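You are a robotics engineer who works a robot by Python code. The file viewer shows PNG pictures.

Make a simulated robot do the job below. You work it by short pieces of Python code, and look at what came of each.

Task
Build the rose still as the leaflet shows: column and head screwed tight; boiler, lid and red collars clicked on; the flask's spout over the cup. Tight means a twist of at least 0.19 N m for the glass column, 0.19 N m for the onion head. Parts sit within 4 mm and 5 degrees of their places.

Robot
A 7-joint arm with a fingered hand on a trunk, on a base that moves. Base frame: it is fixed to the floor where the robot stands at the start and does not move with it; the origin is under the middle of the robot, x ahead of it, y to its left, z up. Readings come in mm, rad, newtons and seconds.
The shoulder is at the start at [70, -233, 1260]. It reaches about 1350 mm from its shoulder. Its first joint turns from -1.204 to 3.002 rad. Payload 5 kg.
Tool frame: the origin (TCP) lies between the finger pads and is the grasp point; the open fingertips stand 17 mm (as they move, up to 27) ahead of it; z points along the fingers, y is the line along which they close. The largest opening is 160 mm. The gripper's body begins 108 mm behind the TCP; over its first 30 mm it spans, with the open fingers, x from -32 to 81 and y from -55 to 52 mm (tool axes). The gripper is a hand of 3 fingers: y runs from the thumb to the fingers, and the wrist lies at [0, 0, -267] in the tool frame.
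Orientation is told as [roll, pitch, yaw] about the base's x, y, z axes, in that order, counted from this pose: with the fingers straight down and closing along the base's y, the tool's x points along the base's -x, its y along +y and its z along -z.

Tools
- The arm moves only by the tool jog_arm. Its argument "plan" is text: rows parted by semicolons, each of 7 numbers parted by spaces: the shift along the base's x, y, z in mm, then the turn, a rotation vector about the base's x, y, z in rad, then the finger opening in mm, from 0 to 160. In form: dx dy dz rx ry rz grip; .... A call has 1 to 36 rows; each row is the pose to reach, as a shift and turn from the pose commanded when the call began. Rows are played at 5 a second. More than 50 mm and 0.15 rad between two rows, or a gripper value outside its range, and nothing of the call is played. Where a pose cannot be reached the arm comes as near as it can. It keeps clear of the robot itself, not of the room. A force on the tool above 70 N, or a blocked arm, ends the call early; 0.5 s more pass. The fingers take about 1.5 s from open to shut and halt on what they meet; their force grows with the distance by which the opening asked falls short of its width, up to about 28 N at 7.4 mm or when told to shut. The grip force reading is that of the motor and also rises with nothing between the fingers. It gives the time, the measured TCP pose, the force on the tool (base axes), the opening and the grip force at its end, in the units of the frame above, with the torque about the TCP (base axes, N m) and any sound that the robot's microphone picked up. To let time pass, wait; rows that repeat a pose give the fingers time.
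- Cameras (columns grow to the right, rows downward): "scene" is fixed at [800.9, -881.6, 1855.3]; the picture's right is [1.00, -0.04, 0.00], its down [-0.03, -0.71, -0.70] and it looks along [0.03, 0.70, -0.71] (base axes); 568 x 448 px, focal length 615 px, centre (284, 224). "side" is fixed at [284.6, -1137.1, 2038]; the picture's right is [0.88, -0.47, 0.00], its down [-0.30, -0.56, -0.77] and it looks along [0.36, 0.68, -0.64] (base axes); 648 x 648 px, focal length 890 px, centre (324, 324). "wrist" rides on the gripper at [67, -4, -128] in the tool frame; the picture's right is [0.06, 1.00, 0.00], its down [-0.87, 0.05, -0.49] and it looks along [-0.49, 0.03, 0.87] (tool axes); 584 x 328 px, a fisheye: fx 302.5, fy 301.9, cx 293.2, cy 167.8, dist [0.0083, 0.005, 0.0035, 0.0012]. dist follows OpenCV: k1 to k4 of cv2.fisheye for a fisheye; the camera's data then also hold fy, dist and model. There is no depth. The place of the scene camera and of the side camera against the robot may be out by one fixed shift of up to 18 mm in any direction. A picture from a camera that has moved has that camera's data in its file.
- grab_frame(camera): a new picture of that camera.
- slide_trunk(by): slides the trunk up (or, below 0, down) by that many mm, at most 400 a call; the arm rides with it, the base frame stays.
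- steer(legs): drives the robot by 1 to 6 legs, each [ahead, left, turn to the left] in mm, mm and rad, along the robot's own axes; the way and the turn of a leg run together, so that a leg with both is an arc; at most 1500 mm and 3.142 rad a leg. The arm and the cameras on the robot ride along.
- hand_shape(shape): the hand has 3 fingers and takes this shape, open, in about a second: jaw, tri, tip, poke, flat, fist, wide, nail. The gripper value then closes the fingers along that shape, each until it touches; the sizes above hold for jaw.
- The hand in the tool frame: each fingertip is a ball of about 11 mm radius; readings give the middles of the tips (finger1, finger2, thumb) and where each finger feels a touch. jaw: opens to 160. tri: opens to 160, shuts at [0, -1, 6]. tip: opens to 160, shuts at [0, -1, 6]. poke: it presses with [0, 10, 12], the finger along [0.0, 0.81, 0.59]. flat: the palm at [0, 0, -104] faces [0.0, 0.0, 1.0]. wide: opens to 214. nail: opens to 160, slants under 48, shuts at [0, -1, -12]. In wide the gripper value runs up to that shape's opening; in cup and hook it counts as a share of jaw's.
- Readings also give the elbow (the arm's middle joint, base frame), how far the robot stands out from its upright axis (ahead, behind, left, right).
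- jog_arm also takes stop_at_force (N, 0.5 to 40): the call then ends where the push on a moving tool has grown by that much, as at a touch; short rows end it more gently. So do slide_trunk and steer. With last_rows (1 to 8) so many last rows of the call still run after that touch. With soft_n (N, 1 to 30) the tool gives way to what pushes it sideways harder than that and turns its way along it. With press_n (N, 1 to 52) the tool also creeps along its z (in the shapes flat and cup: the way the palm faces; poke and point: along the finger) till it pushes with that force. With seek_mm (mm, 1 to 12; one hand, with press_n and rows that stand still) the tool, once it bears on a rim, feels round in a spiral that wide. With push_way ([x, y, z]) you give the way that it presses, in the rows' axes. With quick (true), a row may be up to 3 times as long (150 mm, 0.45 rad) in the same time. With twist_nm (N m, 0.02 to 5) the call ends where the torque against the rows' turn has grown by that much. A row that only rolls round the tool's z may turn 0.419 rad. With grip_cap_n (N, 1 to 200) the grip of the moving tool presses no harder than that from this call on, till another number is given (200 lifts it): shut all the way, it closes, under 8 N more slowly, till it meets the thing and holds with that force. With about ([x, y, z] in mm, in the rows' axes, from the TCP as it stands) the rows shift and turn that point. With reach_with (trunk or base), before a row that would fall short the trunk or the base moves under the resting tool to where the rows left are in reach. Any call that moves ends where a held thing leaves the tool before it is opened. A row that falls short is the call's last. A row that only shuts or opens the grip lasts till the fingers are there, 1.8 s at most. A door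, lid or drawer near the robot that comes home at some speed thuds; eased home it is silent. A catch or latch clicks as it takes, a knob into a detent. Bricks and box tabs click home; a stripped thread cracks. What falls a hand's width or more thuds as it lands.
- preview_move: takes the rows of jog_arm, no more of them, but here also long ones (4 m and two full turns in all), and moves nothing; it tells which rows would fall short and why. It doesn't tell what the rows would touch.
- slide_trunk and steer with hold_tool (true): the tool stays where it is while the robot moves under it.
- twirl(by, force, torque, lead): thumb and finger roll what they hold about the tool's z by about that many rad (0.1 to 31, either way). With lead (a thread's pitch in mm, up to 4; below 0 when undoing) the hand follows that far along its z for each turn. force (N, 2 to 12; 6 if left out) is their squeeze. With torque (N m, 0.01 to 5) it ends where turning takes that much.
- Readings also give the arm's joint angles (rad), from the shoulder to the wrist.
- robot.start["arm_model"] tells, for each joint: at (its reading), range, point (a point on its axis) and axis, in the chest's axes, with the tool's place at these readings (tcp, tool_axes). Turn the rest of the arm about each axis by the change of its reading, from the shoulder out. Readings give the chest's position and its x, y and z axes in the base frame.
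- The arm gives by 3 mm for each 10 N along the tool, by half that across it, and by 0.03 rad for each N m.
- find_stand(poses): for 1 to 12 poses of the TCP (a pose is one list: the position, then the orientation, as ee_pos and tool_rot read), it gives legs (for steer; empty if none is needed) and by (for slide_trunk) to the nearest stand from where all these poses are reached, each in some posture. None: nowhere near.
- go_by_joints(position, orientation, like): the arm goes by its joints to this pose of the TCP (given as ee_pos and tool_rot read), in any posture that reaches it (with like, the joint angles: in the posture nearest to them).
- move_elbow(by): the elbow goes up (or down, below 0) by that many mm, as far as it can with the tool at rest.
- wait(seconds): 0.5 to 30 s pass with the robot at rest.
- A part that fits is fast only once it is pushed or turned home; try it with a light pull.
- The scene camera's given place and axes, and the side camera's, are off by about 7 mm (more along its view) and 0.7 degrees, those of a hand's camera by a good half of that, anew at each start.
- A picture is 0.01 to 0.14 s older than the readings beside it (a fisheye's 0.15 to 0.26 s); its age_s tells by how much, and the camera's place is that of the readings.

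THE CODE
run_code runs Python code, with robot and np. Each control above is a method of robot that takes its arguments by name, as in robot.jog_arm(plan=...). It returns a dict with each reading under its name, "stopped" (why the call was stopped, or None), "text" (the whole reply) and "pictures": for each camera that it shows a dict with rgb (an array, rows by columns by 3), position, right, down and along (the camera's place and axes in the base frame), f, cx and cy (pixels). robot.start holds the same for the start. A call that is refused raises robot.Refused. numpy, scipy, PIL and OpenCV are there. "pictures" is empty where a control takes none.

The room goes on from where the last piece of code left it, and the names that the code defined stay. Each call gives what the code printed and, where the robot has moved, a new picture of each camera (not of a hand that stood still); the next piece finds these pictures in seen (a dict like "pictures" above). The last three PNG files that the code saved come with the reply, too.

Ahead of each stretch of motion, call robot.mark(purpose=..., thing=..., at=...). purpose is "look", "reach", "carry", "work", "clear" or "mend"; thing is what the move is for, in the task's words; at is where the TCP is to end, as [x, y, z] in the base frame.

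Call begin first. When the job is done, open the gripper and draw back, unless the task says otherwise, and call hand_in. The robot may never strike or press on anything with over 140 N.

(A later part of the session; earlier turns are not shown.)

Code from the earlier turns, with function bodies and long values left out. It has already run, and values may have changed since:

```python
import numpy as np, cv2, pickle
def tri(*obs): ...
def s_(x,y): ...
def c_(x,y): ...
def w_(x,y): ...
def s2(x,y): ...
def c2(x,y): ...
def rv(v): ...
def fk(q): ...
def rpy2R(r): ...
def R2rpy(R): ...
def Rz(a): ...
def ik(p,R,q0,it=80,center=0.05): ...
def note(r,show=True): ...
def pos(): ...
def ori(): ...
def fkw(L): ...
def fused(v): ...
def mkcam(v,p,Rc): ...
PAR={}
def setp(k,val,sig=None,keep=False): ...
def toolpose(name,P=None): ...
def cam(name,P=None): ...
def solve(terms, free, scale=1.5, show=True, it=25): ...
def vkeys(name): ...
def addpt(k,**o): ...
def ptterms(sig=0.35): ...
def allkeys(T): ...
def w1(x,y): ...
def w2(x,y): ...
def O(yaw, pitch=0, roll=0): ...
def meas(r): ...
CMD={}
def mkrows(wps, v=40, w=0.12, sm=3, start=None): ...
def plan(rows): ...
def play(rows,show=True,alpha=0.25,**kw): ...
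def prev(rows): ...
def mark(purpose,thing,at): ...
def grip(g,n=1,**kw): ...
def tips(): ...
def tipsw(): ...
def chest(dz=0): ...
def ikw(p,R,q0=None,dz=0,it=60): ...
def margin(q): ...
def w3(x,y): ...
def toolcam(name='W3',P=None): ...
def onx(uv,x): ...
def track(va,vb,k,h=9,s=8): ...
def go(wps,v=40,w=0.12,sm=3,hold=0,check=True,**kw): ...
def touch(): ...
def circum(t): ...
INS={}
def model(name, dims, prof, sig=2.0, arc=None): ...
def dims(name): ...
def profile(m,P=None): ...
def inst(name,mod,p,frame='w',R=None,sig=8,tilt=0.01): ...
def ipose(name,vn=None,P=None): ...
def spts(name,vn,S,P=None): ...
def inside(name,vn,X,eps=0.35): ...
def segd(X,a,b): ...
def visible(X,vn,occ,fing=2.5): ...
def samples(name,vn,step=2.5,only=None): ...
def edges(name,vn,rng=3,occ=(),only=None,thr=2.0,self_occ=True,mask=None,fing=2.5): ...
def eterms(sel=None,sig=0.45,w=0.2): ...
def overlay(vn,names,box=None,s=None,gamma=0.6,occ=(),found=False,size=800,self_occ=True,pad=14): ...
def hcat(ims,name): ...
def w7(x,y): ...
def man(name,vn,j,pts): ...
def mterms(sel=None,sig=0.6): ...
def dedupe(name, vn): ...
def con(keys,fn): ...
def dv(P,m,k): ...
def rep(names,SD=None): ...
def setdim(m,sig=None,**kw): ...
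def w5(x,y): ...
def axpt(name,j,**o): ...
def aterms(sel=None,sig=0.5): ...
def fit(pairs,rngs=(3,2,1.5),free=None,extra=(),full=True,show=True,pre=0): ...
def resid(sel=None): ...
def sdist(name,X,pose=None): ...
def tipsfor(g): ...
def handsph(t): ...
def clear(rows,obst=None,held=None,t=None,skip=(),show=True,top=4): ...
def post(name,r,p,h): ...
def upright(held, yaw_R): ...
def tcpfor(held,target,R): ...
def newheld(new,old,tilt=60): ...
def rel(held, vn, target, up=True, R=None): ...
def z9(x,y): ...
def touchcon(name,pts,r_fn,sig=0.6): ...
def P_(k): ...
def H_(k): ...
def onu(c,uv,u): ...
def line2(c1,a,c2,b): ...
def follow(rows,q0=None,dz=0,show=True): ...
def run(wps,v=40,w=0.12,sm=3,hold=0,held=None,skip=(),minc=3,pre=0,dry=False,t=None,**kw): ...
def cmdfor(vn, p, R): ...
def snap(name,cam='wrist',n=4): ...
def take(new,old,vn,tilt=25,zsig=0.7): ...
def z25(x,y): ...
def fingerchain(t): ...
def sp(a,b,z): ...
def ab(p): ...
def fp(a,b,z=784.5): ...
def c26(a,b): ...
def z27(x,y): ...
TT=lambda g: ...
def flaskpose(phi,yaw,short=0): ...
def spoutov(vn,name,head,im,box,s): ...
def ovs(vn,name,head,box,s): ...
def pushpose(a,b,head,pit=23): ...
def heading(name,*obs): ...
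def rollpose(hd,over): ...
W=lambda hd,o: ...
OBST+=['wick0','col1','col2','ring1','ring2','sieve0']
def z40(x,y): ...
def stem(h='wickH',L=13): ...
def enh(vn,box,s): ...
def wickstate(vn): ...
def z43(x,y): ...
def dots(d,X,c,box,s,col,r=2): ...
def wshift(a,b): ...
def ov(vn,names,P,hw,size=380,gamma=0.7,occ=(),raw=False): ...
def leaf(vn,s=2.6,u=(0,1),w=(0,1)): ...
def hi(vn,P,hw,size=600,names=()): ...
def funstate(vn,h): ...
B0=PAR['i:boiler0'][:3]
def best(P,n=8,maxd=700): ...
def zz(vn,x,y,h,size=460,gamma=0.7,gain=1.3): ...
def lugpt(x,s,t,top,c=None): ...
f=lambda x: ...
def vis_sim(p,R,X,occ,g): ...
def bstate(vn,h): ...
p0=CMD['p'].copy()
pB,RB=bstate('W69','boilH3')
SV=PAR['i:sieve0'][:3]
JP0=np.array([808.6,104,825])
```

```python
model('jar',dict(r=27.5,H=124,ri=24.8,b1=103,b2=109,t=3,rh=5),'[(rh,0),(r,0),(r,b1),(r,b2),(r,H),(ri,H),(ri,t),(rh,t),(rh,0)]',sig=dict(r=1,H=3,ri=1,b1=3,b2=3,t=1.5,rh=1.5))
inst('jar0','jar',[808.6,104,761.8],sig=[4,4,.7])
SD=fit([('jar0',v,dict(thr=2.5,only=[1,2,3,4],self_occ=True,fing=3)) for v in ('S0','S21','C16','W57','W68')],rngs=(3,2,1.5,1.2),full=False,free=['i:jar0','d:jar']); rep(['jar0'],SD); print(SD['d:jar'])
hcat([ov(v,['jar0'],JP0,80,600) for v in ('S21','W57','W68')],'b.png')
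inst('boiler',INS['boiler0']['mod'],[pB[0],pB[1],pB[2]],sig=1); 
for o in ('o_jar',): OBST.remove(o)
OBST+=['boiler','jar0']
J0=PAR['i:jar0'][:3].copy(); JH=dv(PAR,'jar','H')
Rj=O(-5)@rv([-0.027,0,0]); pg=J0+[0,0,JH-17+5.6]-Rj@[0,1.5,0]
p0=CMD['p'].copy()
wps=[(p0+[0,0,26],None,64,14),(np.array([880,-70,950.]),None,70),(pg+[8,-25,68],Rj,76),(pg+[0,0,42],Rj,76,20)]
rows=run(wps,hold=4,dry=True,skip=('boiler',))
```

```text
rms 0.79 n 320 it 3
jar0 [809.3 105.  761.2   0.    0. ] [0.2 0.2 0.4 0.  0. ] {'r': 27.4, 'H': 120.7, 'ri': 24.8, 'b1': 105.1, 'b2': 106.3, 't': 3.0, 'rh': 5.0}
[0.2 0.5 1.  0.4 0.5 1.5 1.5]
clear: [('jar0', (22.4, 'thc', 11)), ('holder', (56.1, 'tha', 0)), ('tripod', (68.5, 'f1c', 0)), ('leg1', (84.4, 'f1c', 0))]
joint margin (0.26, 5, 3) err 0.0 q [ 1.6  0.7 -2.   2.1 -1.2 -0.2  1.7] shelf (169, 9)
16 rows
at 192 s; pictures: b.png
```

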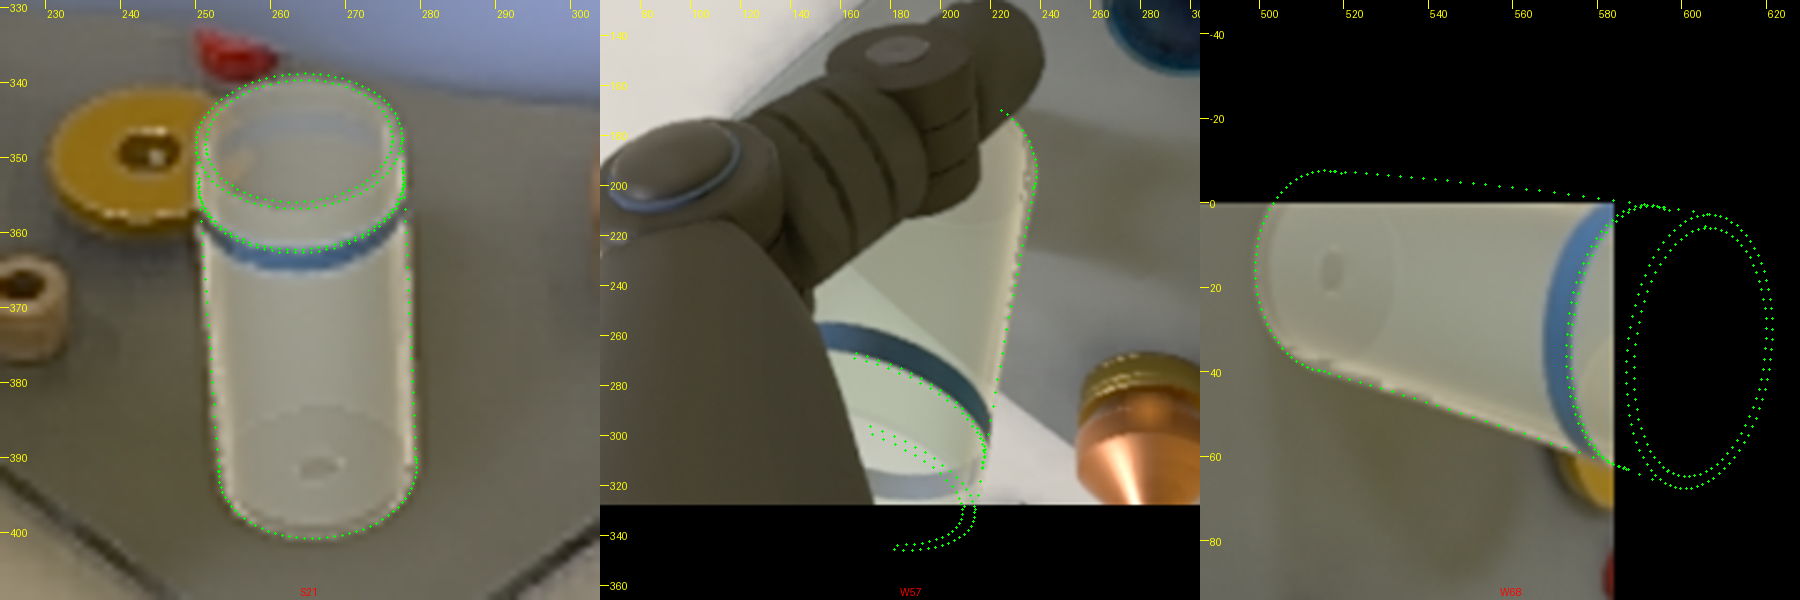

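```python
setdim('jar',b1=98.6,b2=106)
SD=fit([('jar0',v,dict(thr=2.5,only=[1,2,3,4],self_occ=True,fing=3)) for v in ('S0','S21','C16','W57','W68')],rngs=(1.5,1.2),full=False,free=['i:jar0','d:jar']); rep(['jar0'],SD)
OBST.remove('boiler0')
mark('clear','copper boiler',p0+[0,0,26])
r=play([(p0+[0.5,0.5,-1],CMD['R'],58)],show=False)
mark('reach','cooler jar',pg)
r=run(wps,hold=4,skip=('boiler',),grip_cap_n=200)
snap('W71',n=12); snap('S22','side',12); snap('C22','scene',12)
SD=fit([('jar0','W71',dict(thr=1.2,only=[1,2,3,4,5]))]+[('jar0',v,dict(thr=2.5,only=[1,2,3,4],fing=3)) for v in ('S0','S21','C16','W57','W68')],rngs=(3,2,1.5,1.2),full=False,free=['i:jar0','d:jar','v:W71']); rep(['jar0'],SD); print(PAR['v:W71'])
hcat([ov('W71',['jar0'],J0+[0,0,90],50,800),ov('S22',['boiler','funnel'],sp(-60,0,850),130,800)],'a.png')
```

```text
rms 0.73 n 407 it 2
jar0 [809.3 105.4 761.   -0.   -0. ] [0.1 0.1 0.4 0.  0. ] {'r': 27.3, 'H': 120.5, 'ri': 24.8, 'b1': 98.1, 'b2': 105.8, 't': 3.0, 'rh': 5.0}
Traceback (most recent call last):
  File "code129", line 3, in <module>
    OBST.remove('boiler0')
    ~~~~~~~~~~~^^^^^^^^^^^
ValueError: list.remove(x): x not in list
at 192 s; pictures: none, as the robot has not moved
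```

```python
mark('clear','copper boiler',p0+[0,0,26])
r=play([(p0+[0.5,0.5,-1],CMD['R'],58)],show=False)
mark('reach','cooler jar',pg)
r=run(wps,hold=4,skip=('boiler',),grip_cap_n=200)
snap('W71',n=12); snap('S22','side',12); snap('C22','scene',12)
SD=fit([('jar0','W71',dict(thr=1.2,only=[1,2,3,4,5]))]+[('jar0',v,dict(thr=2.5,only=[1,2,3,4],fing=3)) for v in ('S0','S21','C16','W57','W68')],rngs=(3,2,1.5,1.2),full=False,free=['i:jar0','d:jar','v:W71']); rep(['jar0'],SD); print(PAR['v:W71'])
hcat([ov('W71',['jar0'],J0+[0,0,90],50,800),ov('S22',['boiler','funnel'],sp(-60,0,850),130,800)],'a.png')
```

```text
clear: [('jar0', (23.0, 'thc', 11)), ('holder', (44.0, 'thb', 0)), ('tripod', (60.7, 'thc', 0)), ('funnel', (77.6, 'thc', 0))]
joint margin (0.26, 5, 3) err 0.0 q [ 1.6  0.7 -2.   2.1 -1.2 -0.2  1.7] shelf (169, 9)
t 197.7 pos [810.3, 104.0, 913.0] rot [0.029, 0.002, -0.088] F [-0.9, 0.4, -0.7] T [-0.02, -0.05, 0.01] w 74.4 gf 0.1  
    mean force: [0.11, 0.01, -0.02] | joints allow a turn about the tool's z of: [1.222, -4.712]
    meas-cmd [1.1 0.5 0.6] [ 2.  2. -1.] q [1.545, 0.763, -1.948, 2.089, -1.206, -0.218, 1.73] elbow uvz [ 687. -575. 1421.]
rms 0.74 n 640 it 1
jar0 [809.1 105.3 761.4  -0.   -0. ] [0.1 0.1 0.4 0.  0. ] {'r': 27.6, 'H': 119.9, 'ri': 24.7, 'b1': 98.0, 'b2': 105.6, 't': 3.0, 'rh': 5.0}
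[ 0.3  0.8 -0.5  0.3  0.8 -0. ]
at 198 s; pictures: scene, wrist, side, a.png
```

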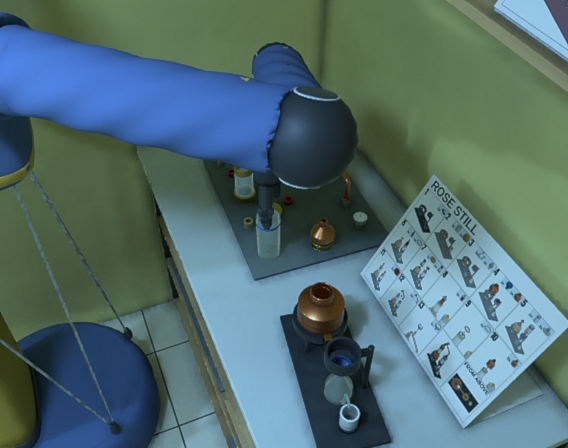

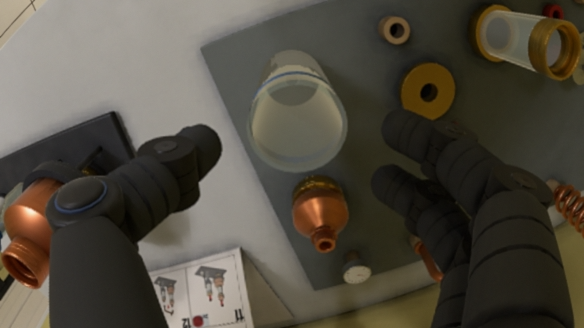

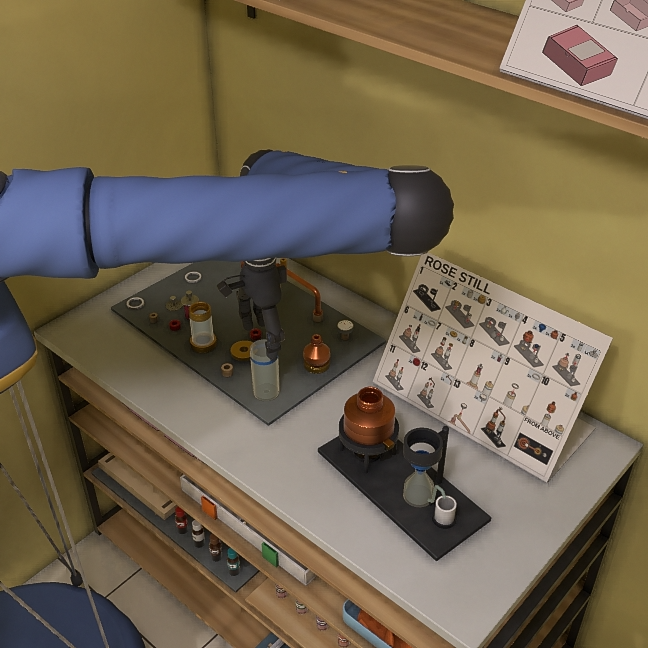

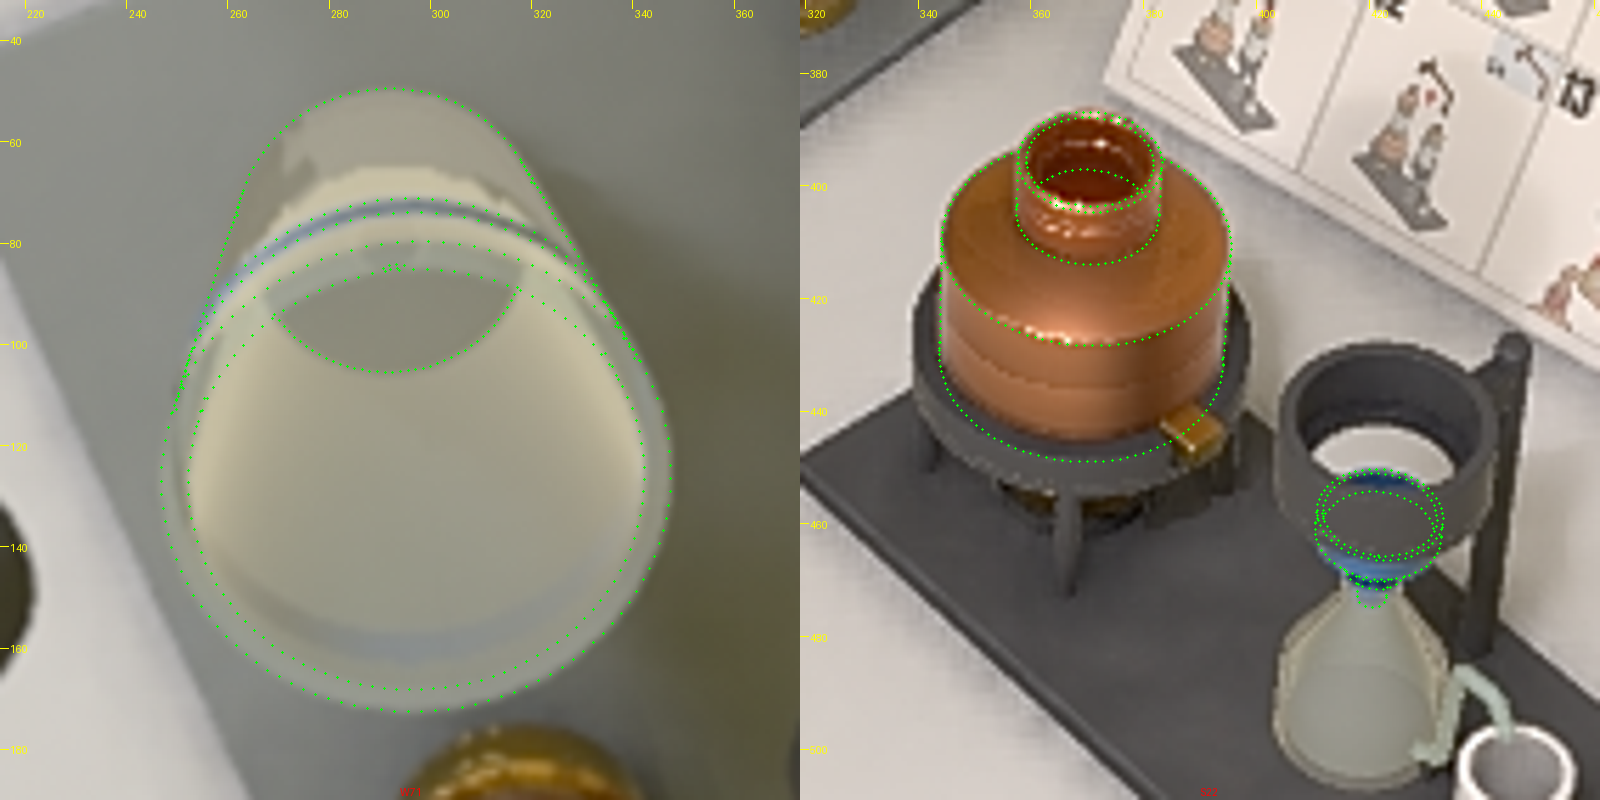

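```python
J0=PAR['i:jar0'][:3].copy(); JH=dv(PAR,'jar','H')
pg=J0+[0,0,JH-29+5.6]-Rj@[0,1.2,0]; pc,Rc=cmdfor('W71',pg,Rj); mark('reach','cooler jar',pg)
r=run([(pc+[0,0,12],Rc,70,22),(pc,Rc,62,12)],hold=1,skip=('jar0',))
r=grip(0,1,grip_cap_n=14); r=grip(0,2) if r['gripper_force']<10 else r
snap('W72',n=8); take('jarH','jar0','W72')
SD=fit([('jarH','W72',dict(thr=1.2,only=[1,2,3,4,5],fing=1))],rngs=(3,2,1.5),full=False,free=['i:jarH']); rep(['jarH'],SD)
H0=PAR['i:holder'][:3].copy(); tp,tR=toolpose('W72'); R1=upright('jarH',Rz(np.radians(8))@tR)
pt=tcpfor('jarH',[H0[0],H0[1],880.5],R1); print(pt); p0=CMD['p'].copy()
wps=[(p0+[0,0,16],None,None,12),(p0+[0,-10,90],None,None,35),(np.array([800,-30,1025.]),None,None),(np.array([850,-215,1040.]),R1,None),(pt+[-10,5,60],R1,None,28),(pt+[0,0,48],R1,None,16),(pt+[0,0,36],R1,None,10)]
rows=run(wps,hold=4,held='jarH',dry=True); clear(rows[2:],held='jarH')
hcat([ov('W72',['jarH'],J0+[0,0,90],50,700)],'a.png')
```

```text
clear: [('floor', (78.2, 'thc', 5)), ('funholder', (78.6, 'f1c', 5)), ('o_lid', (86.3, 'f1c', 4)), ('o_head', (90.2, 'f2c', 5))]
joint margin (0.29, 5, 0) err 0.0 q [ 1.4  0.8 -1.9  2.  -1.2 -0.3  1.7] shelf (175, 0)
t 199.1 pos [806.2, 100.8, 858.2] rot [0.028, 0.002, -0.088] F [0.7, -0.4, 0.4] T [0.01, -0.03, 0.01] w 61.5 gf 0.0  
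    joints allow a turn about the tool's z of: [1.396, -4.712]
    meas-cmd [-1.2 -1.4 -0. ] [ 4.  4. -1.] q [1.463, 0.752, -1.974, 2.03, -1.143, -0.284, 1.672] elbow uvz [ 689. -574. 1387.]
t 200.6 pos [806.3, 100.9, 858.0] rot [0.028, 0.002, -0.088] F [-0.2, -0.6, -1.1] T [0.02, -0.02, 0.01] w 47.8 gf 13.6  
    mean force: [0.24, 0.1, 0.25] | touch: [[10.9, 27.1, 6.7], [-11.5, 26.3, 5.8], [1.1, -25.5, 4.6]] | joints allow a turn about the tool's z of: [1.396, -4.712]
    meas-cmd [-1.1 -1.3 -0.2] [ 4.  4. -1.] q [1.463, 0.752, -1.974, 2.03, -1.141, -0.286, 1.672] elbow uvz [ 689. -574. 1387.]
rms 1.5 n 189 it 3
jarH [-0.7  0.3 95.3 -8.5  5.8] [0.2 0.2 0.2 1.6 1.5] {'r': 27.6, 'H': 119.9, 'ri': 24.7, 'b1': 98.0, 'b2': 105.6, 't': 3.0, 'rh': 5.0}
[ 935.8 -282.   975.7]
clear: [('floor*', (-0.3, 'held', 0)), ('holder*', (9.2, 'held', 23)), ('post*', (18.8, 'held', 23)), ('boiler*', (37.4, 'held', 11))]
joint margin (0.11, 5, 14) err 0.0 q [ 1.9  1.4 -2.1  1.9 -1.3 -0.   0.8] shelf (145, 17)
24 rows
clear: [('floor*', (-0.3, 'held', 0)), ('holder*', (9.2, 'held', 21)), ('post*', (18.8, 'held', 21)), ('boiler*', (37.4, 'held', 9))]
at 201 s; pictures: scene, wrist, side, a.png
```

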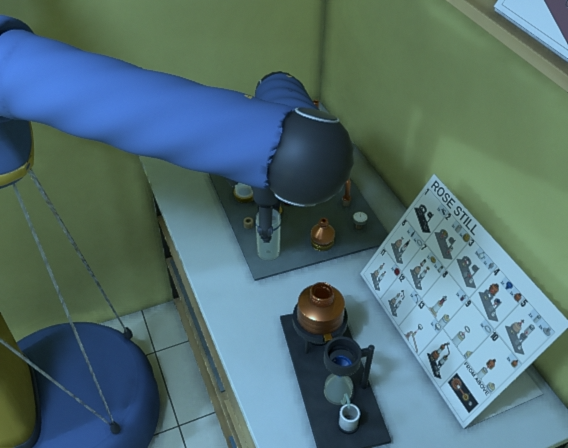

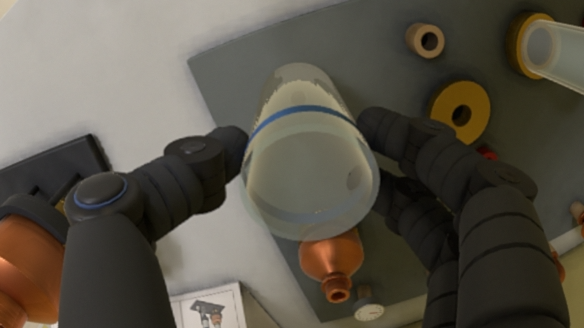

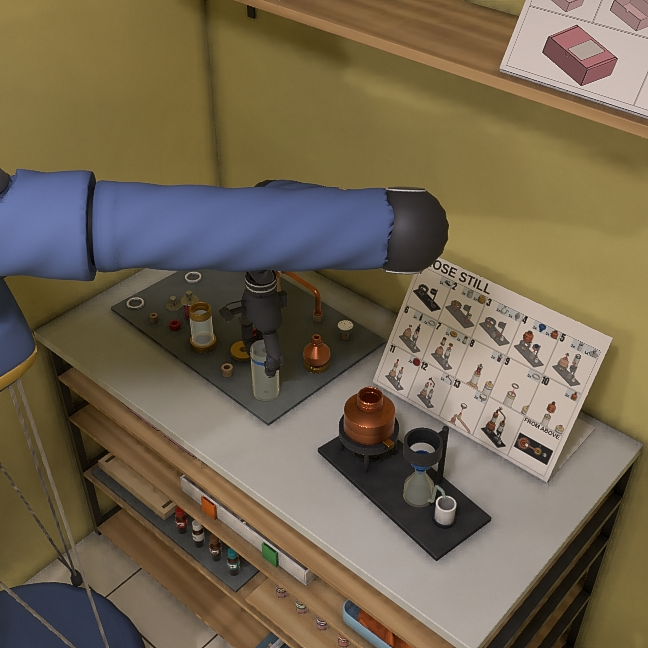

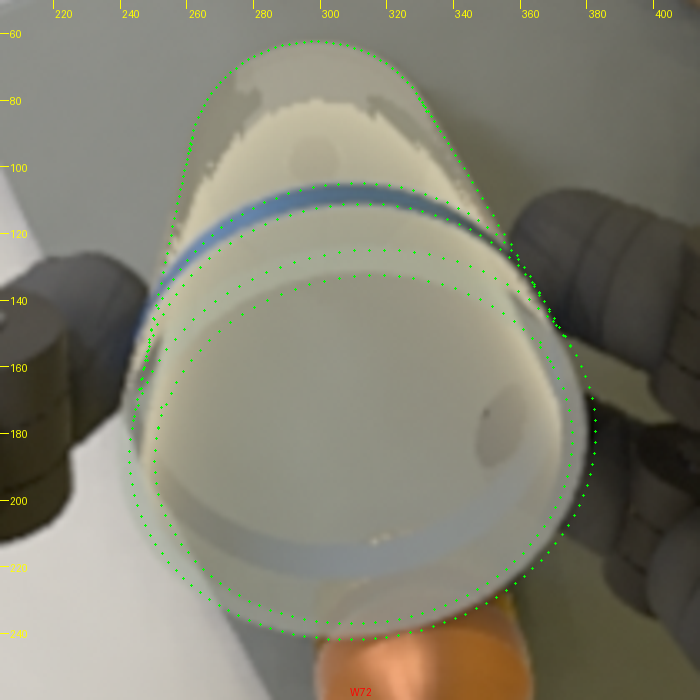

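```python
SD=fit([('jarH','W72',dict(thr=1.2,only=[1,2,3,4,5],fing=1))],rngs=(5,4,3,2,1.5),full=False,free=['i:jarH']); rep(['jarH'],SD)
R1=upright('jarH',Rz(np.radians(8))@tR); pt=tcpfor('jarH',[H0[0],H0[1],880.5],R1)
wps=[(p0+[0,0,16],None,None,12),(p0+[0,-10,80],None,None,35),(np.array([795,-30,1000.]),None,None),(np.array([835,-215,1028.]),R1,None),(pt+[-14,4,56],R1,None,28),(pt+[0,0,46],R1,None,16),(pt+[0,0,36],R1,None,10)]
mark('carry','cooler jar',pt)
r=run(wps,hold=4,held='jarH',minc=-1)
snap('W73',n=12); snap('S23','side',12); newheld('jarH2','jarH')
def jstate(vn,h,rngs=(4,3,2,1.5)):
    SD=fit([(h,vn,dict(thr=1.2,only=[1,2,3,4,5],fing=1,occ=['holder'])),('tripod',vn,dict(thr=1.0,only=[1,2],occ=['boiler',h])),('boiler',vn,dict(thr=1.5,only=[2,4,5],occ=[h])),('holder',vn,dict(thr=1.0,occ=[h])),('cup',vn,dict(occ=['holder',h]))],rngs=rngs,full=False,free=['i:'+h,'v:'+vn],show=False)
    p,R=ipose(h,vn); print(vn,'in hand',PAR['i:'+h],'base-ring',p-H0,'tilt',R[:2,2]*1000,PAR['v:'+vn]); resid(lambda a,b:b==vn); return p,R
p,R=jstate('W73','jarH2')
hcat([ov('W73',['jarH2','holder'],p+[0,0,70],60,900,occ=['jarH2']),ov('S23',[],p+[0,0,0],60,900)],'a.png')
```

```text
rms 1.05 n 279 it 2
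jarH [-0.6  0.5 95.4  5.4  3.5] [0.2 0.2 0.1 1.5 1.4] {'r': 27.6, 'H': 119.9, 'ri': 24.7, 'b1': 98.0, 'b2': 105.6, 't': 3.0, 'rh': 5.0}
clear: [('floor*', (-0.2, 'held', 0)), ('holder*', (9.2, 'held', 23)), ('post*', (18.8, 'held', 23)), ('boiler*', (38.7, 'held', 11))]
joint margin (0.11, 5, 15) err 0.0 q [ 1.9  1.4 -2.1  1.9 -1.3 -0.   0.8] shelf (144, 17)
t 205.6 pos [935.9, -281.1, 1010.1] rot [0.022, -0.001, 0.053] F [-0.2, 0.5, -1.4] T [0.0, -0.01, 0.0] w 46.8 gf 14.2  
    mean force: [0.2, 0.12, -1.61] | touch: [[11.2, 27.1, 6.1], [-12.8, 28.8, 5.2], [0.4, -24.8, 4.5]] | joints allow a turn about the tool's z of: [2.094, -3.665]
    meas-cmd [-0.  -0.2 -1.8] [-1.  1.  1.] q [1.756, 1.395, -1.946, 1.908, -1.36, -0.024, 0.806] elbow uvz [ 390. -762. 1460.]
W73 in hand [-0.9 -0.1 96.2  0.2  1.3] base-ring [ 1.  -0.3  6. ] tilt [-1.   3.5] [ 0.3  0.8 -0.6  1.5  1.  -0.5]
jarH2/W73 n292/341 0.51; tripod/W73 n89/96 0.46; boiler/W73 n146/162 0.62; holder/W73 n132/232 0.45; cup/W73 n93/120 0.39;
at 206 s; pictures: scene, wrist, side, a.png
```

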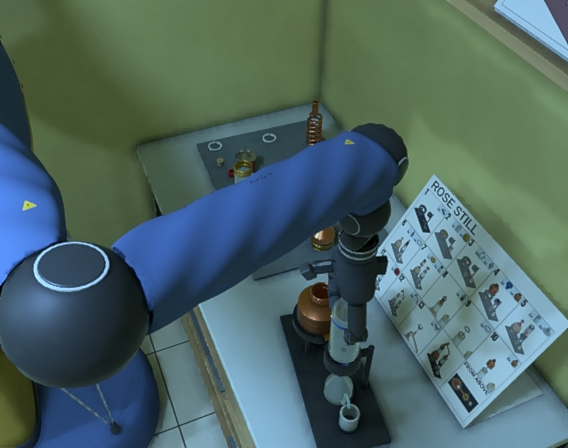

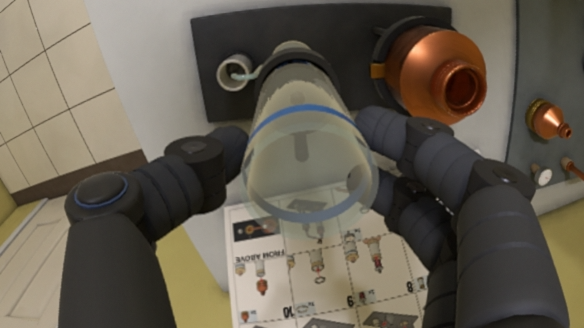

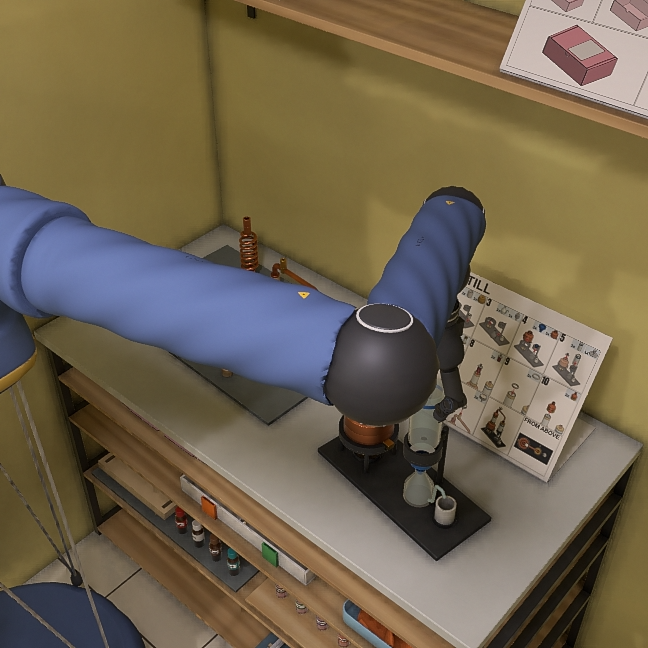

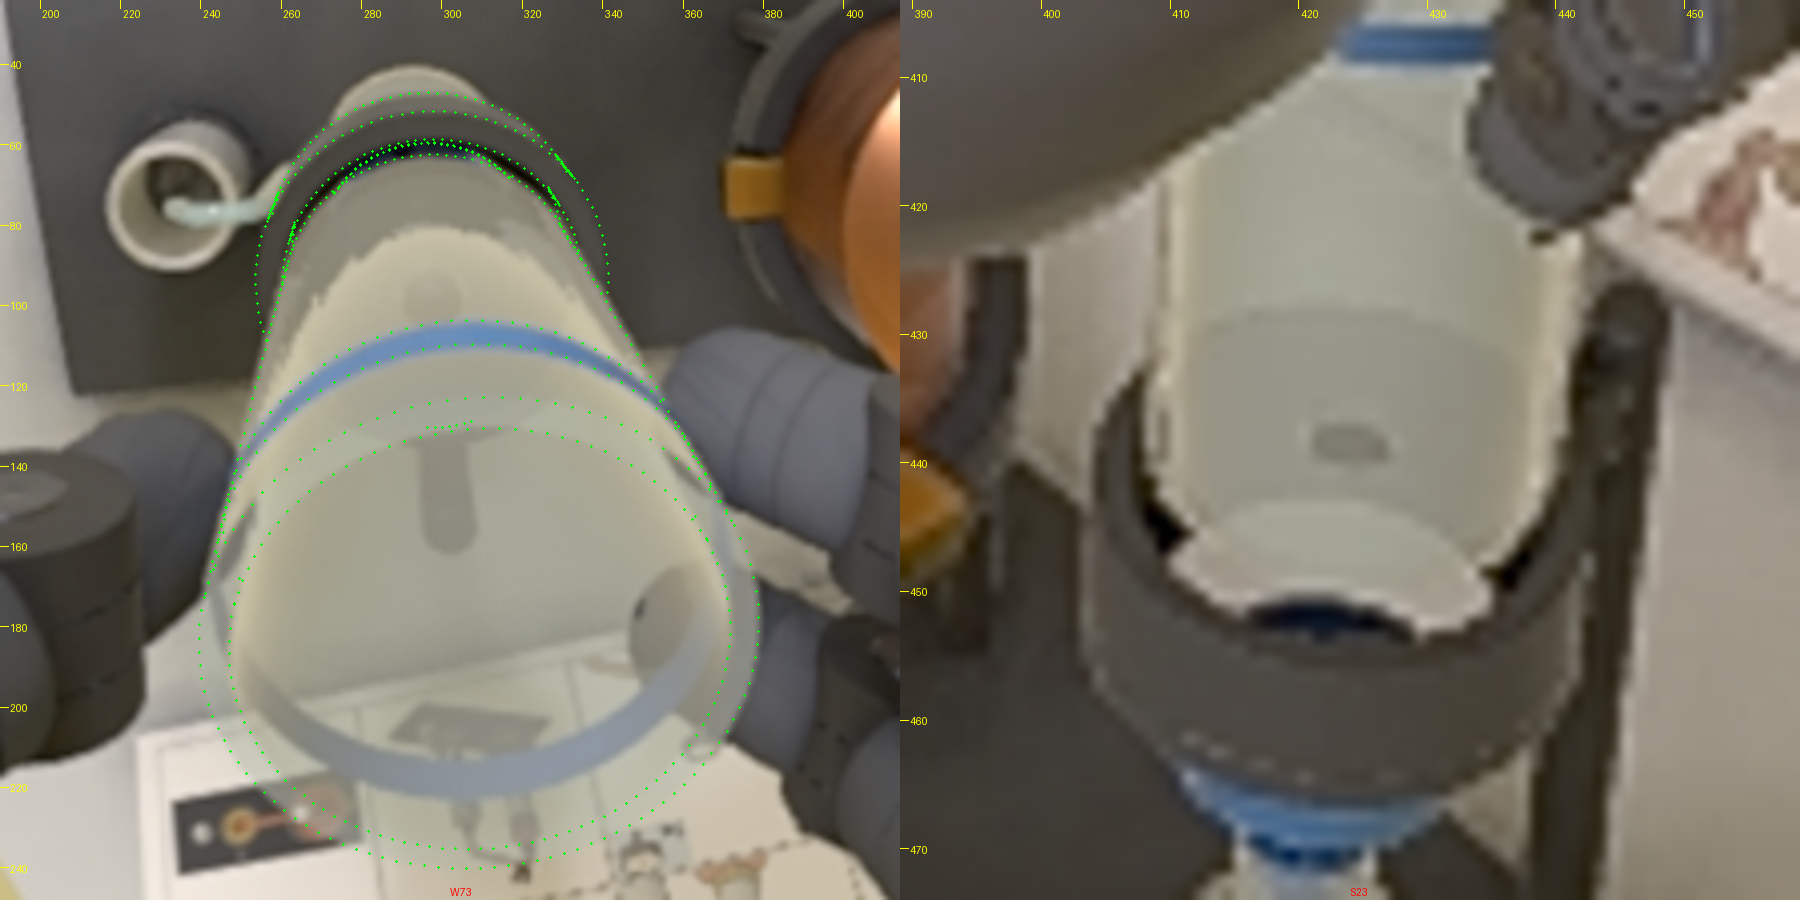

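```python
tp,tR=toolpose('W73'); R1=upright('jarH2',tR); pt=tcpfor('jarH2',[H0[0],H0[1],880.5],R1); pc,Rc=cmdfor('W73',pt,R1); mark('carry','cooler jar',pt)
rows=[(pc+[0,0,z],Rc,0) for z in (31,29,26,22,17,12,8,5,3,1,-1,-3,-5)]
r=play(rows,stop_at_force=4)
snap('W74',n=12); newheld('jarH3','jarH2'); p,R=jstate('W74','jarH3')
hcat([ov('W74',['jarH3','holder'],p+[0,0,70],60,700,occ=['jarH3'])],'a.png')
```

```text
t 208.3 pos [935.1, -281.7, 983.0] rot [0.031, -0.001, 0.052] F [1.0, 0.3, -0.4] T [-0.01, -0.01, 0.01] w 46.8 gf 14.2 STOP: stopped in row 11: the force on the tool changed by as much as was asked; the commanded pose now lies on the row's line, as far along as the tool got
    touch: [[10.8, 27.2, 5.7], [-12.5, 27.7, 5.8], [1.5, -24.6, 5.0]] | joints allow a turn about the tool's z of: [2.094, -3.665] | stopped in row 11: the force on the tool changed by as much as was asked; the commanded pose now lies on the row's line, as far along as the tool got
    meas-cmd [ 0.1 -0.8  9. ] [ 4.  0. -0.] q [1.707, 1.393, -1.953, 1.892, -1.304, -0.04, 0.791] elbow uvz [ 393. -761. 1451.]
W74 in hand [ 0.1 -0.5 96.   0.4 10. ] base-ring [ -0.6   0.2 -21.6] tilt [ 8.7 -4.6] [ 0.7  1.4 -1.2  1.6  1.9 -2.1]
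jarH3/W74 n256/310 0.54; tripod/W74 n85/92 0.45; boiler/W74 n154/165 0.68; holder/W74 n141/195 0.44; cup/W74 n103/129 0.42;
at 208 s; pictures: scene, wrist, side, a.png
```

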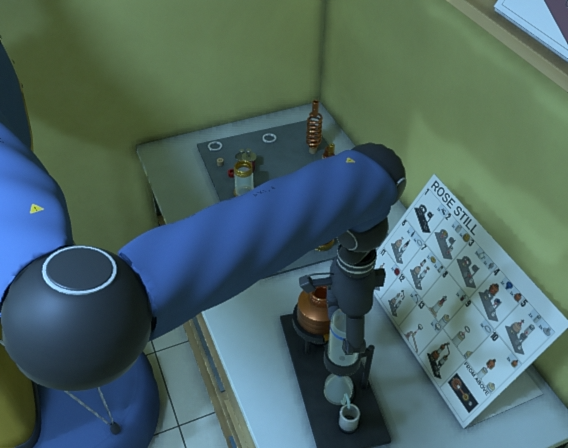

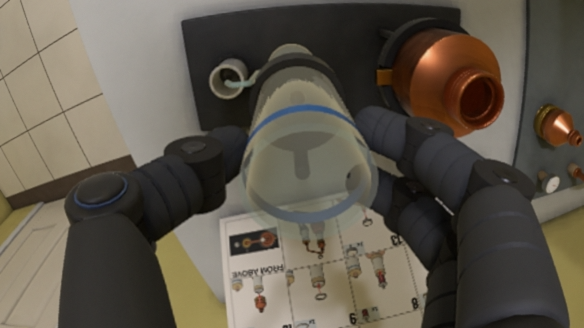

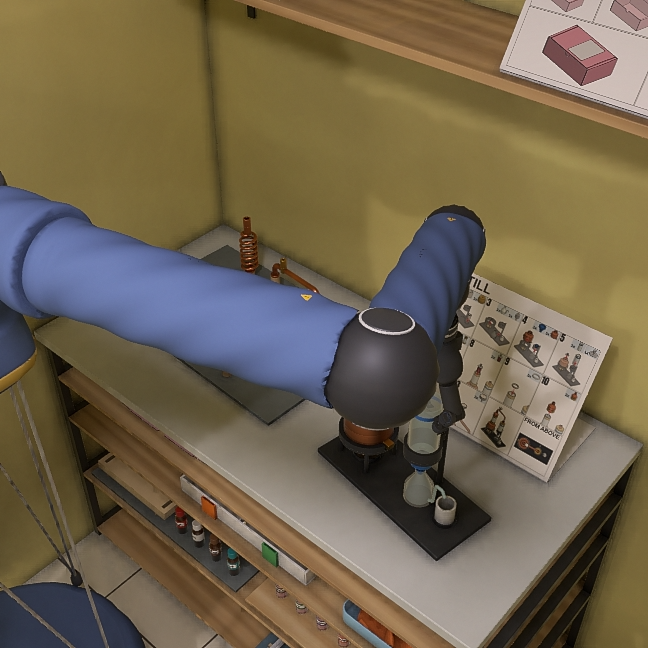

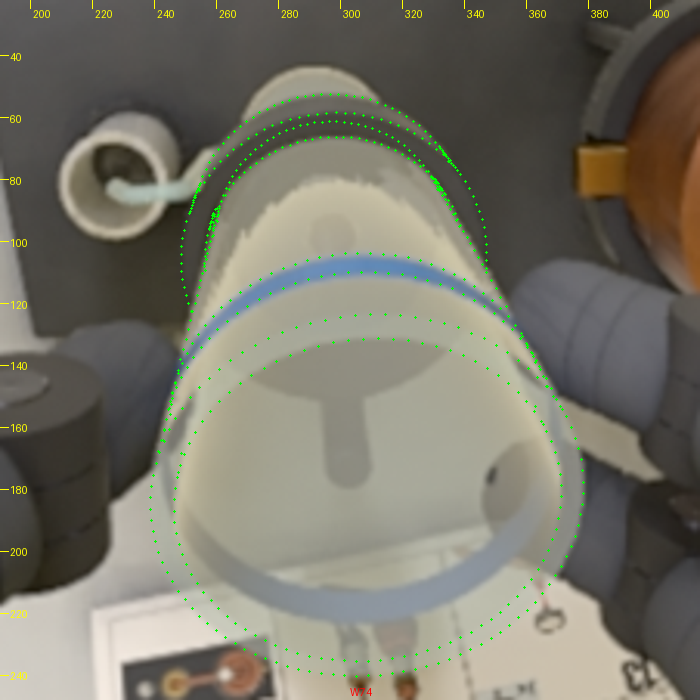

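```python
model('sieve',dict(r=19.7,t=2,rn=2.7,h1=10,rk=6.2,h=22.3),'[(0,0),(r,0),(r,t),(rn,t),(rn,h1),(rk,h1),(rk,h),(0,h)]',sig=dict(r=.5,t=1,rn=1,h1=2,rk=.7,h=1))
inst('sieve1','sieve',[743.2,468.8,761.0],sig=[1,1,.7])
SD=fit([('sieve1',v,dict(thr=2)) for v in ('W5','W39','W3','W37')],rngs=(2,1.5,1.2),full=False,free=['i:sieve1','d:sieve']); rep(['sieve1'],SD); print(SD['d:sieve'])
inst('jar','jar',[H0[0],H0[1],885.3],sig=1.5,tilt=10); OBST.append('jar'); OBST.remove('sieve0'); OBST.append('sieve1'); post('wickholder',9.7,[683.1,438.1,761],16); OBST.append('wickholder')
SV=PAR['i:sieve1'][:3].copy(); Rv=O(-42)@rv([-0.05,0,0]); pg=SV+[0,0,18.8+5.7]-Rv@[0,5,0]
p0=CMD['p'].copy()
wps=[(p0+[0,0,44],None,70,20),(np.array([880,-180,1030.]),None,60),(np.array([760,250,930.]),O(-35),35),(pg+[0,-25,110],Rv,28),(pg+[0,0,70],Rv,28,30),(pg+[0,0,30],Rv,28,18)]
rows=run(wps,hold=4,dry=True,skip=('jar',)); clear(rows[3:])
hcat([hi(v,SV+[0,0,10],30,450,['sieve1']) for v in ('W5','W39','W3','W37')],'a.png')
```

```text
rms 0.82 n 334 it 3
sieve1 [743.2 468.8 761.2  -0.    0. ] [0.1 0.1 0.2 0.  0. ] {'r': 19.7, 't': 0.8, 'rn': 3.0, 'h1': 10.3, 'rk': 6.6, 'h': 22.3}
[0.1 0.3 0.2 0.4 0.1 0.2]
clear: [('sieve1', (22.0, 'f2c', 31)), ('o_basket', (23.4, 'thc', 27)), ('o_column', (28.2, 'thc', 20)), ('wickholder', (34.0, 'thc', 27))]
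joint margin (0.13, 5, 3) err 0.0 q [ 1.4  0.1 -1.9  1.5 -1.2 -0.2  2.5] shelf (77, 20)
32 rows
clear: [('jar', (-15.4, 'thb', 0)), ('sieve1', (22.0, 'f2c', 28)), ('o_basket', (23.4, 'thc', 24)), ('o_column', (28.2, 'thc', 17))]
at 208 s; pictures: a.png
```

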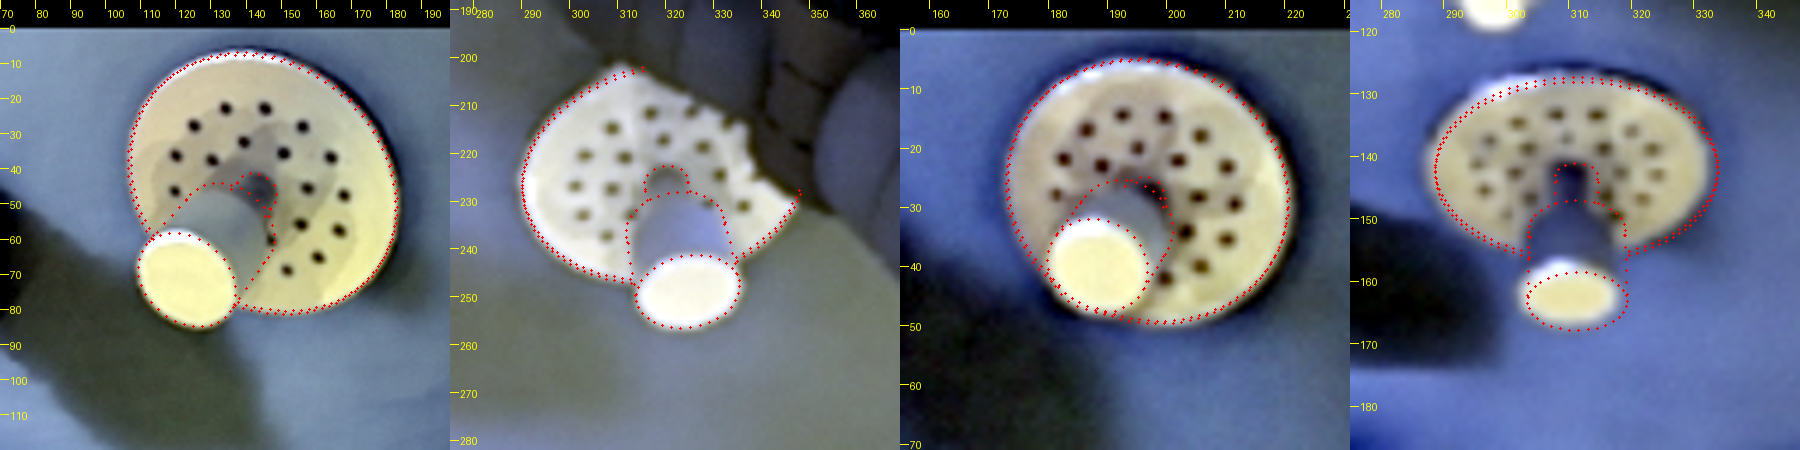

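```python
mark('clear','cooler jar',p0+[0,0,50])
r=play([(p0+[0,0,-0.8],CMD['R'],68)],show=False)
wps=[(p0+[0,0,52],None,72,22),(np.array([885,-190,1035.]),None,64),(np.array([760,250,930.]),O(-35),35),(pg+[0,-25,110],Rv,28),(pg+[0,0,70],Rv,28,30),(pg+[0,0,30],Rv,28,18)]
mark('reach','sieve',pg)
r=run(wps,hold=4,minc=3,grip_cap_n=200)
snap('W75',n=12); snap('S24','side',12); snap('C24','scene',12)
SD=fit([('sieve1','W75',dict(thr=2))]+[('sieve1',v,dict(thr=2)) for v in ('W5','W39','W3')],rngs=(3,2,1.5,1.2),full=False,free=['i:sieve1','d:sieve','v:W75']); rep(['sieve1'],SD); print(PAR['v:W75'])
hcat([hi('W75',SV+[0,0,10],30,700,['sieve1']),ov('S24',['jar','boiler'],sp(-80,0,900),130,700,occ=['holder'])],'a.png')
```

```text
clear: [('jar', (5.2, 'f2c', 0)), ('sieve1', (22.0, 'f2c', 31)), ('o_basket', (23.4, 'thc', 27)), ('o_column', (28.3, 'thc', 20))]
joint margin (0.12, 5, 3) err 0.0 q [ 1.4  0.1 -1.9  1.5 -1.2 -0.2  2.5] shelf (78, 20)
t 215.9 pos [741.1, 466.3, 815.8] rot [0.047, 0.001, -0.733] F [0.3, -0.3, 0.0] T [0.03, 0.0, -0.03] w 28.3 gf 0.0  
    mean force: [0.09, 0.13, 0.08] | joints allow a turn about the tool's z of: [0.524, -5.934]
    meas-cmd [1.2 1.2 0.3] [-2.  3.  0.] q [1.401, 0.073, -1.943, 1.562, -1.159, -0.209, 2.571] elbow uvz [ 809. -222. 1341.]
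rms 0.54 n 347 it 3
sieve1 [743.2 468.9 761.3   0.   -0. ] [0.1 0.1 0.3 0.  0. ] {'r': 19.9, 't': 0.5, 'rn': 2.9, 'h1': 12.4, 'rk': 6.6, 'h': 22.3}
[-0.1 -0.2  0.  -0.  -0.  -0. ]
at 216 s; pictures: scene, wrist, side, a.png
```

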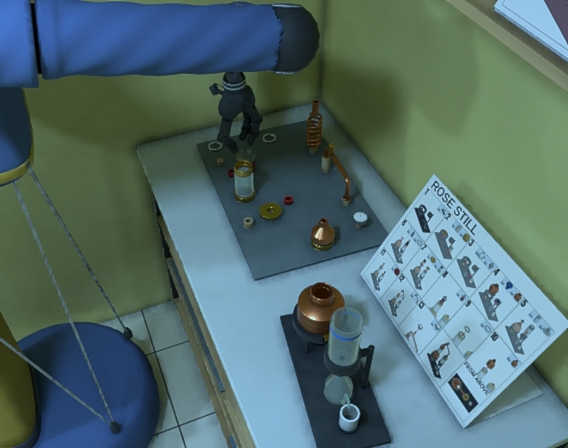

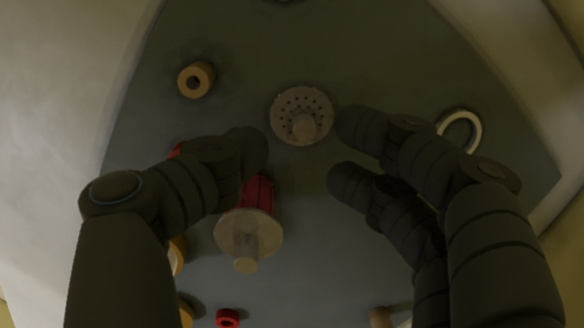

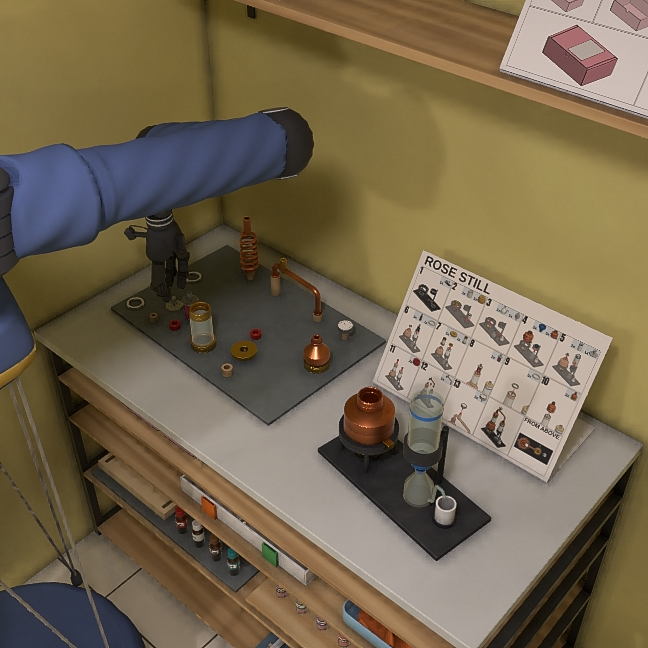

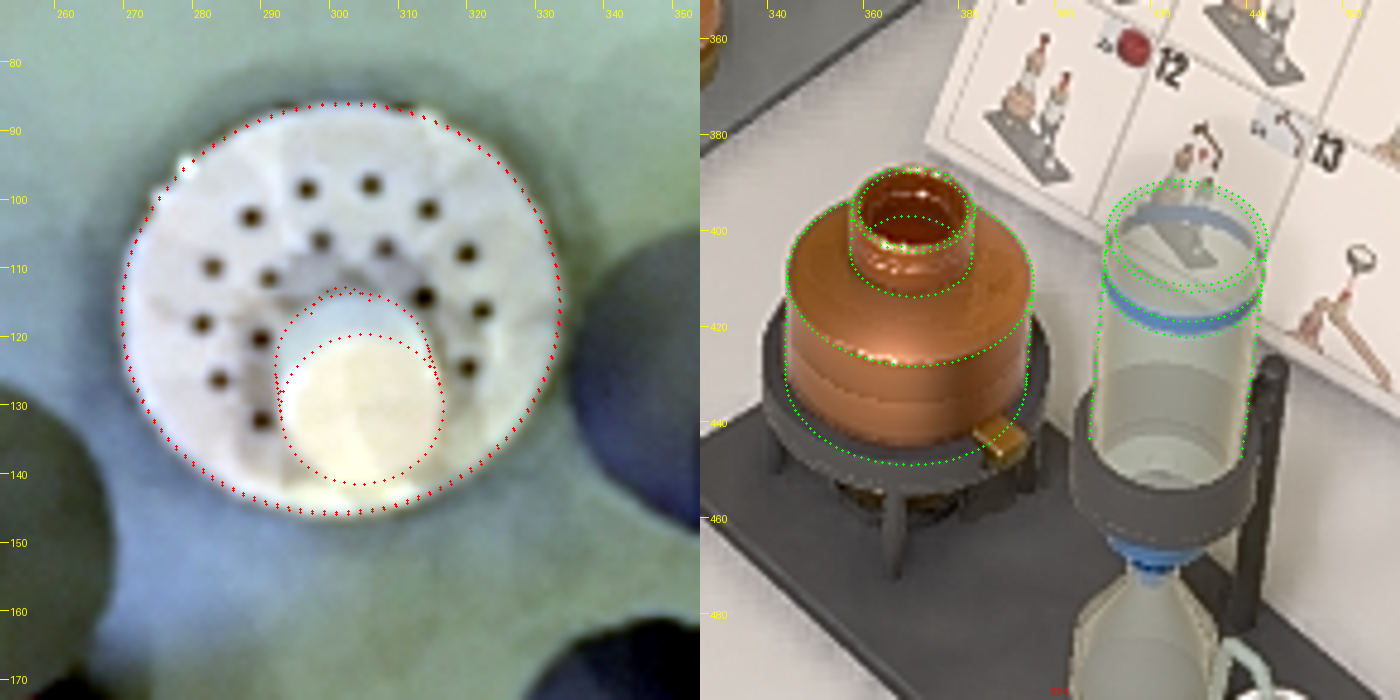

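```python
SV=PAR['i:sieve1'][:3].copy(); pg=SV+[0,0,18.6+6.0]-Rv@[0,5.2,0]; pc,Rc=cmdfor('W75',pg,Rv); mark('reach','sieve',pg)
r=run([(pc+[0,0,8],Rc,22,16),(pc,Rc,18,8)],hold=1,skip=('sieve1',))
r=grip(0,6,grip_cap_n=1.8); print(r['fingertips'])
snap('W76',n=12); take('sieH','sieve1','W76',tilt=60)
SD=fit([('sieH','W76',dict(thr=1.5,fing=0))],rngs=(3,2,1.5),full=False,free=['i:sieH']); rep(['sieH'],SD)
hcat([hi('W76',SV+[0,0,10],30,700,['sieH'])],'a.png')
```

```text
clear: [('floor', (4.8, 'thc', 5)), ('o_basket', (20.2, 'thb', 3)), ('wickholder', (21.5, 'thc', 5)), ('col1', (32.2, 'thb', 5))]
joint margin (0.25, 5, 0) err 0.0 q [ 1.3  0.1 -1.9  1.5 -1.2 -0.3  2.5] shelf (148, 0)
t 217.4 pos [739.4, 465.1, 786.2] rot [0.05, -0.003, -0.734] F [-1.0, 1.0, 0.5] T [0.02, -0.02, -0.02] w 18.9 gf 0.1  
    joints allow a turn about the tool's z of: [0.524, -5.76]
    meas-cmd [-0.1  0.5  1.4] [-3.  2. -2.] q [1.374, 0.063, -1.97, 1.531, -1.127, -0.229, 2.553] elbow uvz [ 808. -216. 1324.]
t 219.4 pos [739.3, 465.3, 786.2] rot [0.05, -0.003, -0.734] F [-0.2, -1.0, -0.3] T [0.04, 0.01, 0.04] w 0.0 gf 1.9  
    mean force: [0.26, -0.04, 0.05] | touch: [[5.7, 6.0, 7.4], [-6.3, 7.3, 6.0], [-0.4, -0.8, 6.0]] | joints allow a turn about the tool's z of: [0.524, -5.76]
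    meas-cmd [-0.2  0.7  1.4] [-3.  2. -2.] q [1.374, 0.063, -1.97, 1.531, -1.127, -0.229, 2.553] elbow uvz [ 808. -216. 1324.]
[[15.3, 10.0, 6.7], [-14.7, 10.5, 7.0], [-0.1, -12.1, 4.6]]
rms 1.14 n 38 it 3
sieH [-0.2  4.6 24.7  8.8  8.1] [ 0.3  0.2  0.6 15.5 11.4] {'r': 19.9, 't': 0.5, 'rn': 2.9, 'h1': 12.4, 'rk': 6.6, 'h': 22.3}
at 219 s; pictures: scene, wrist, side, a.png
```

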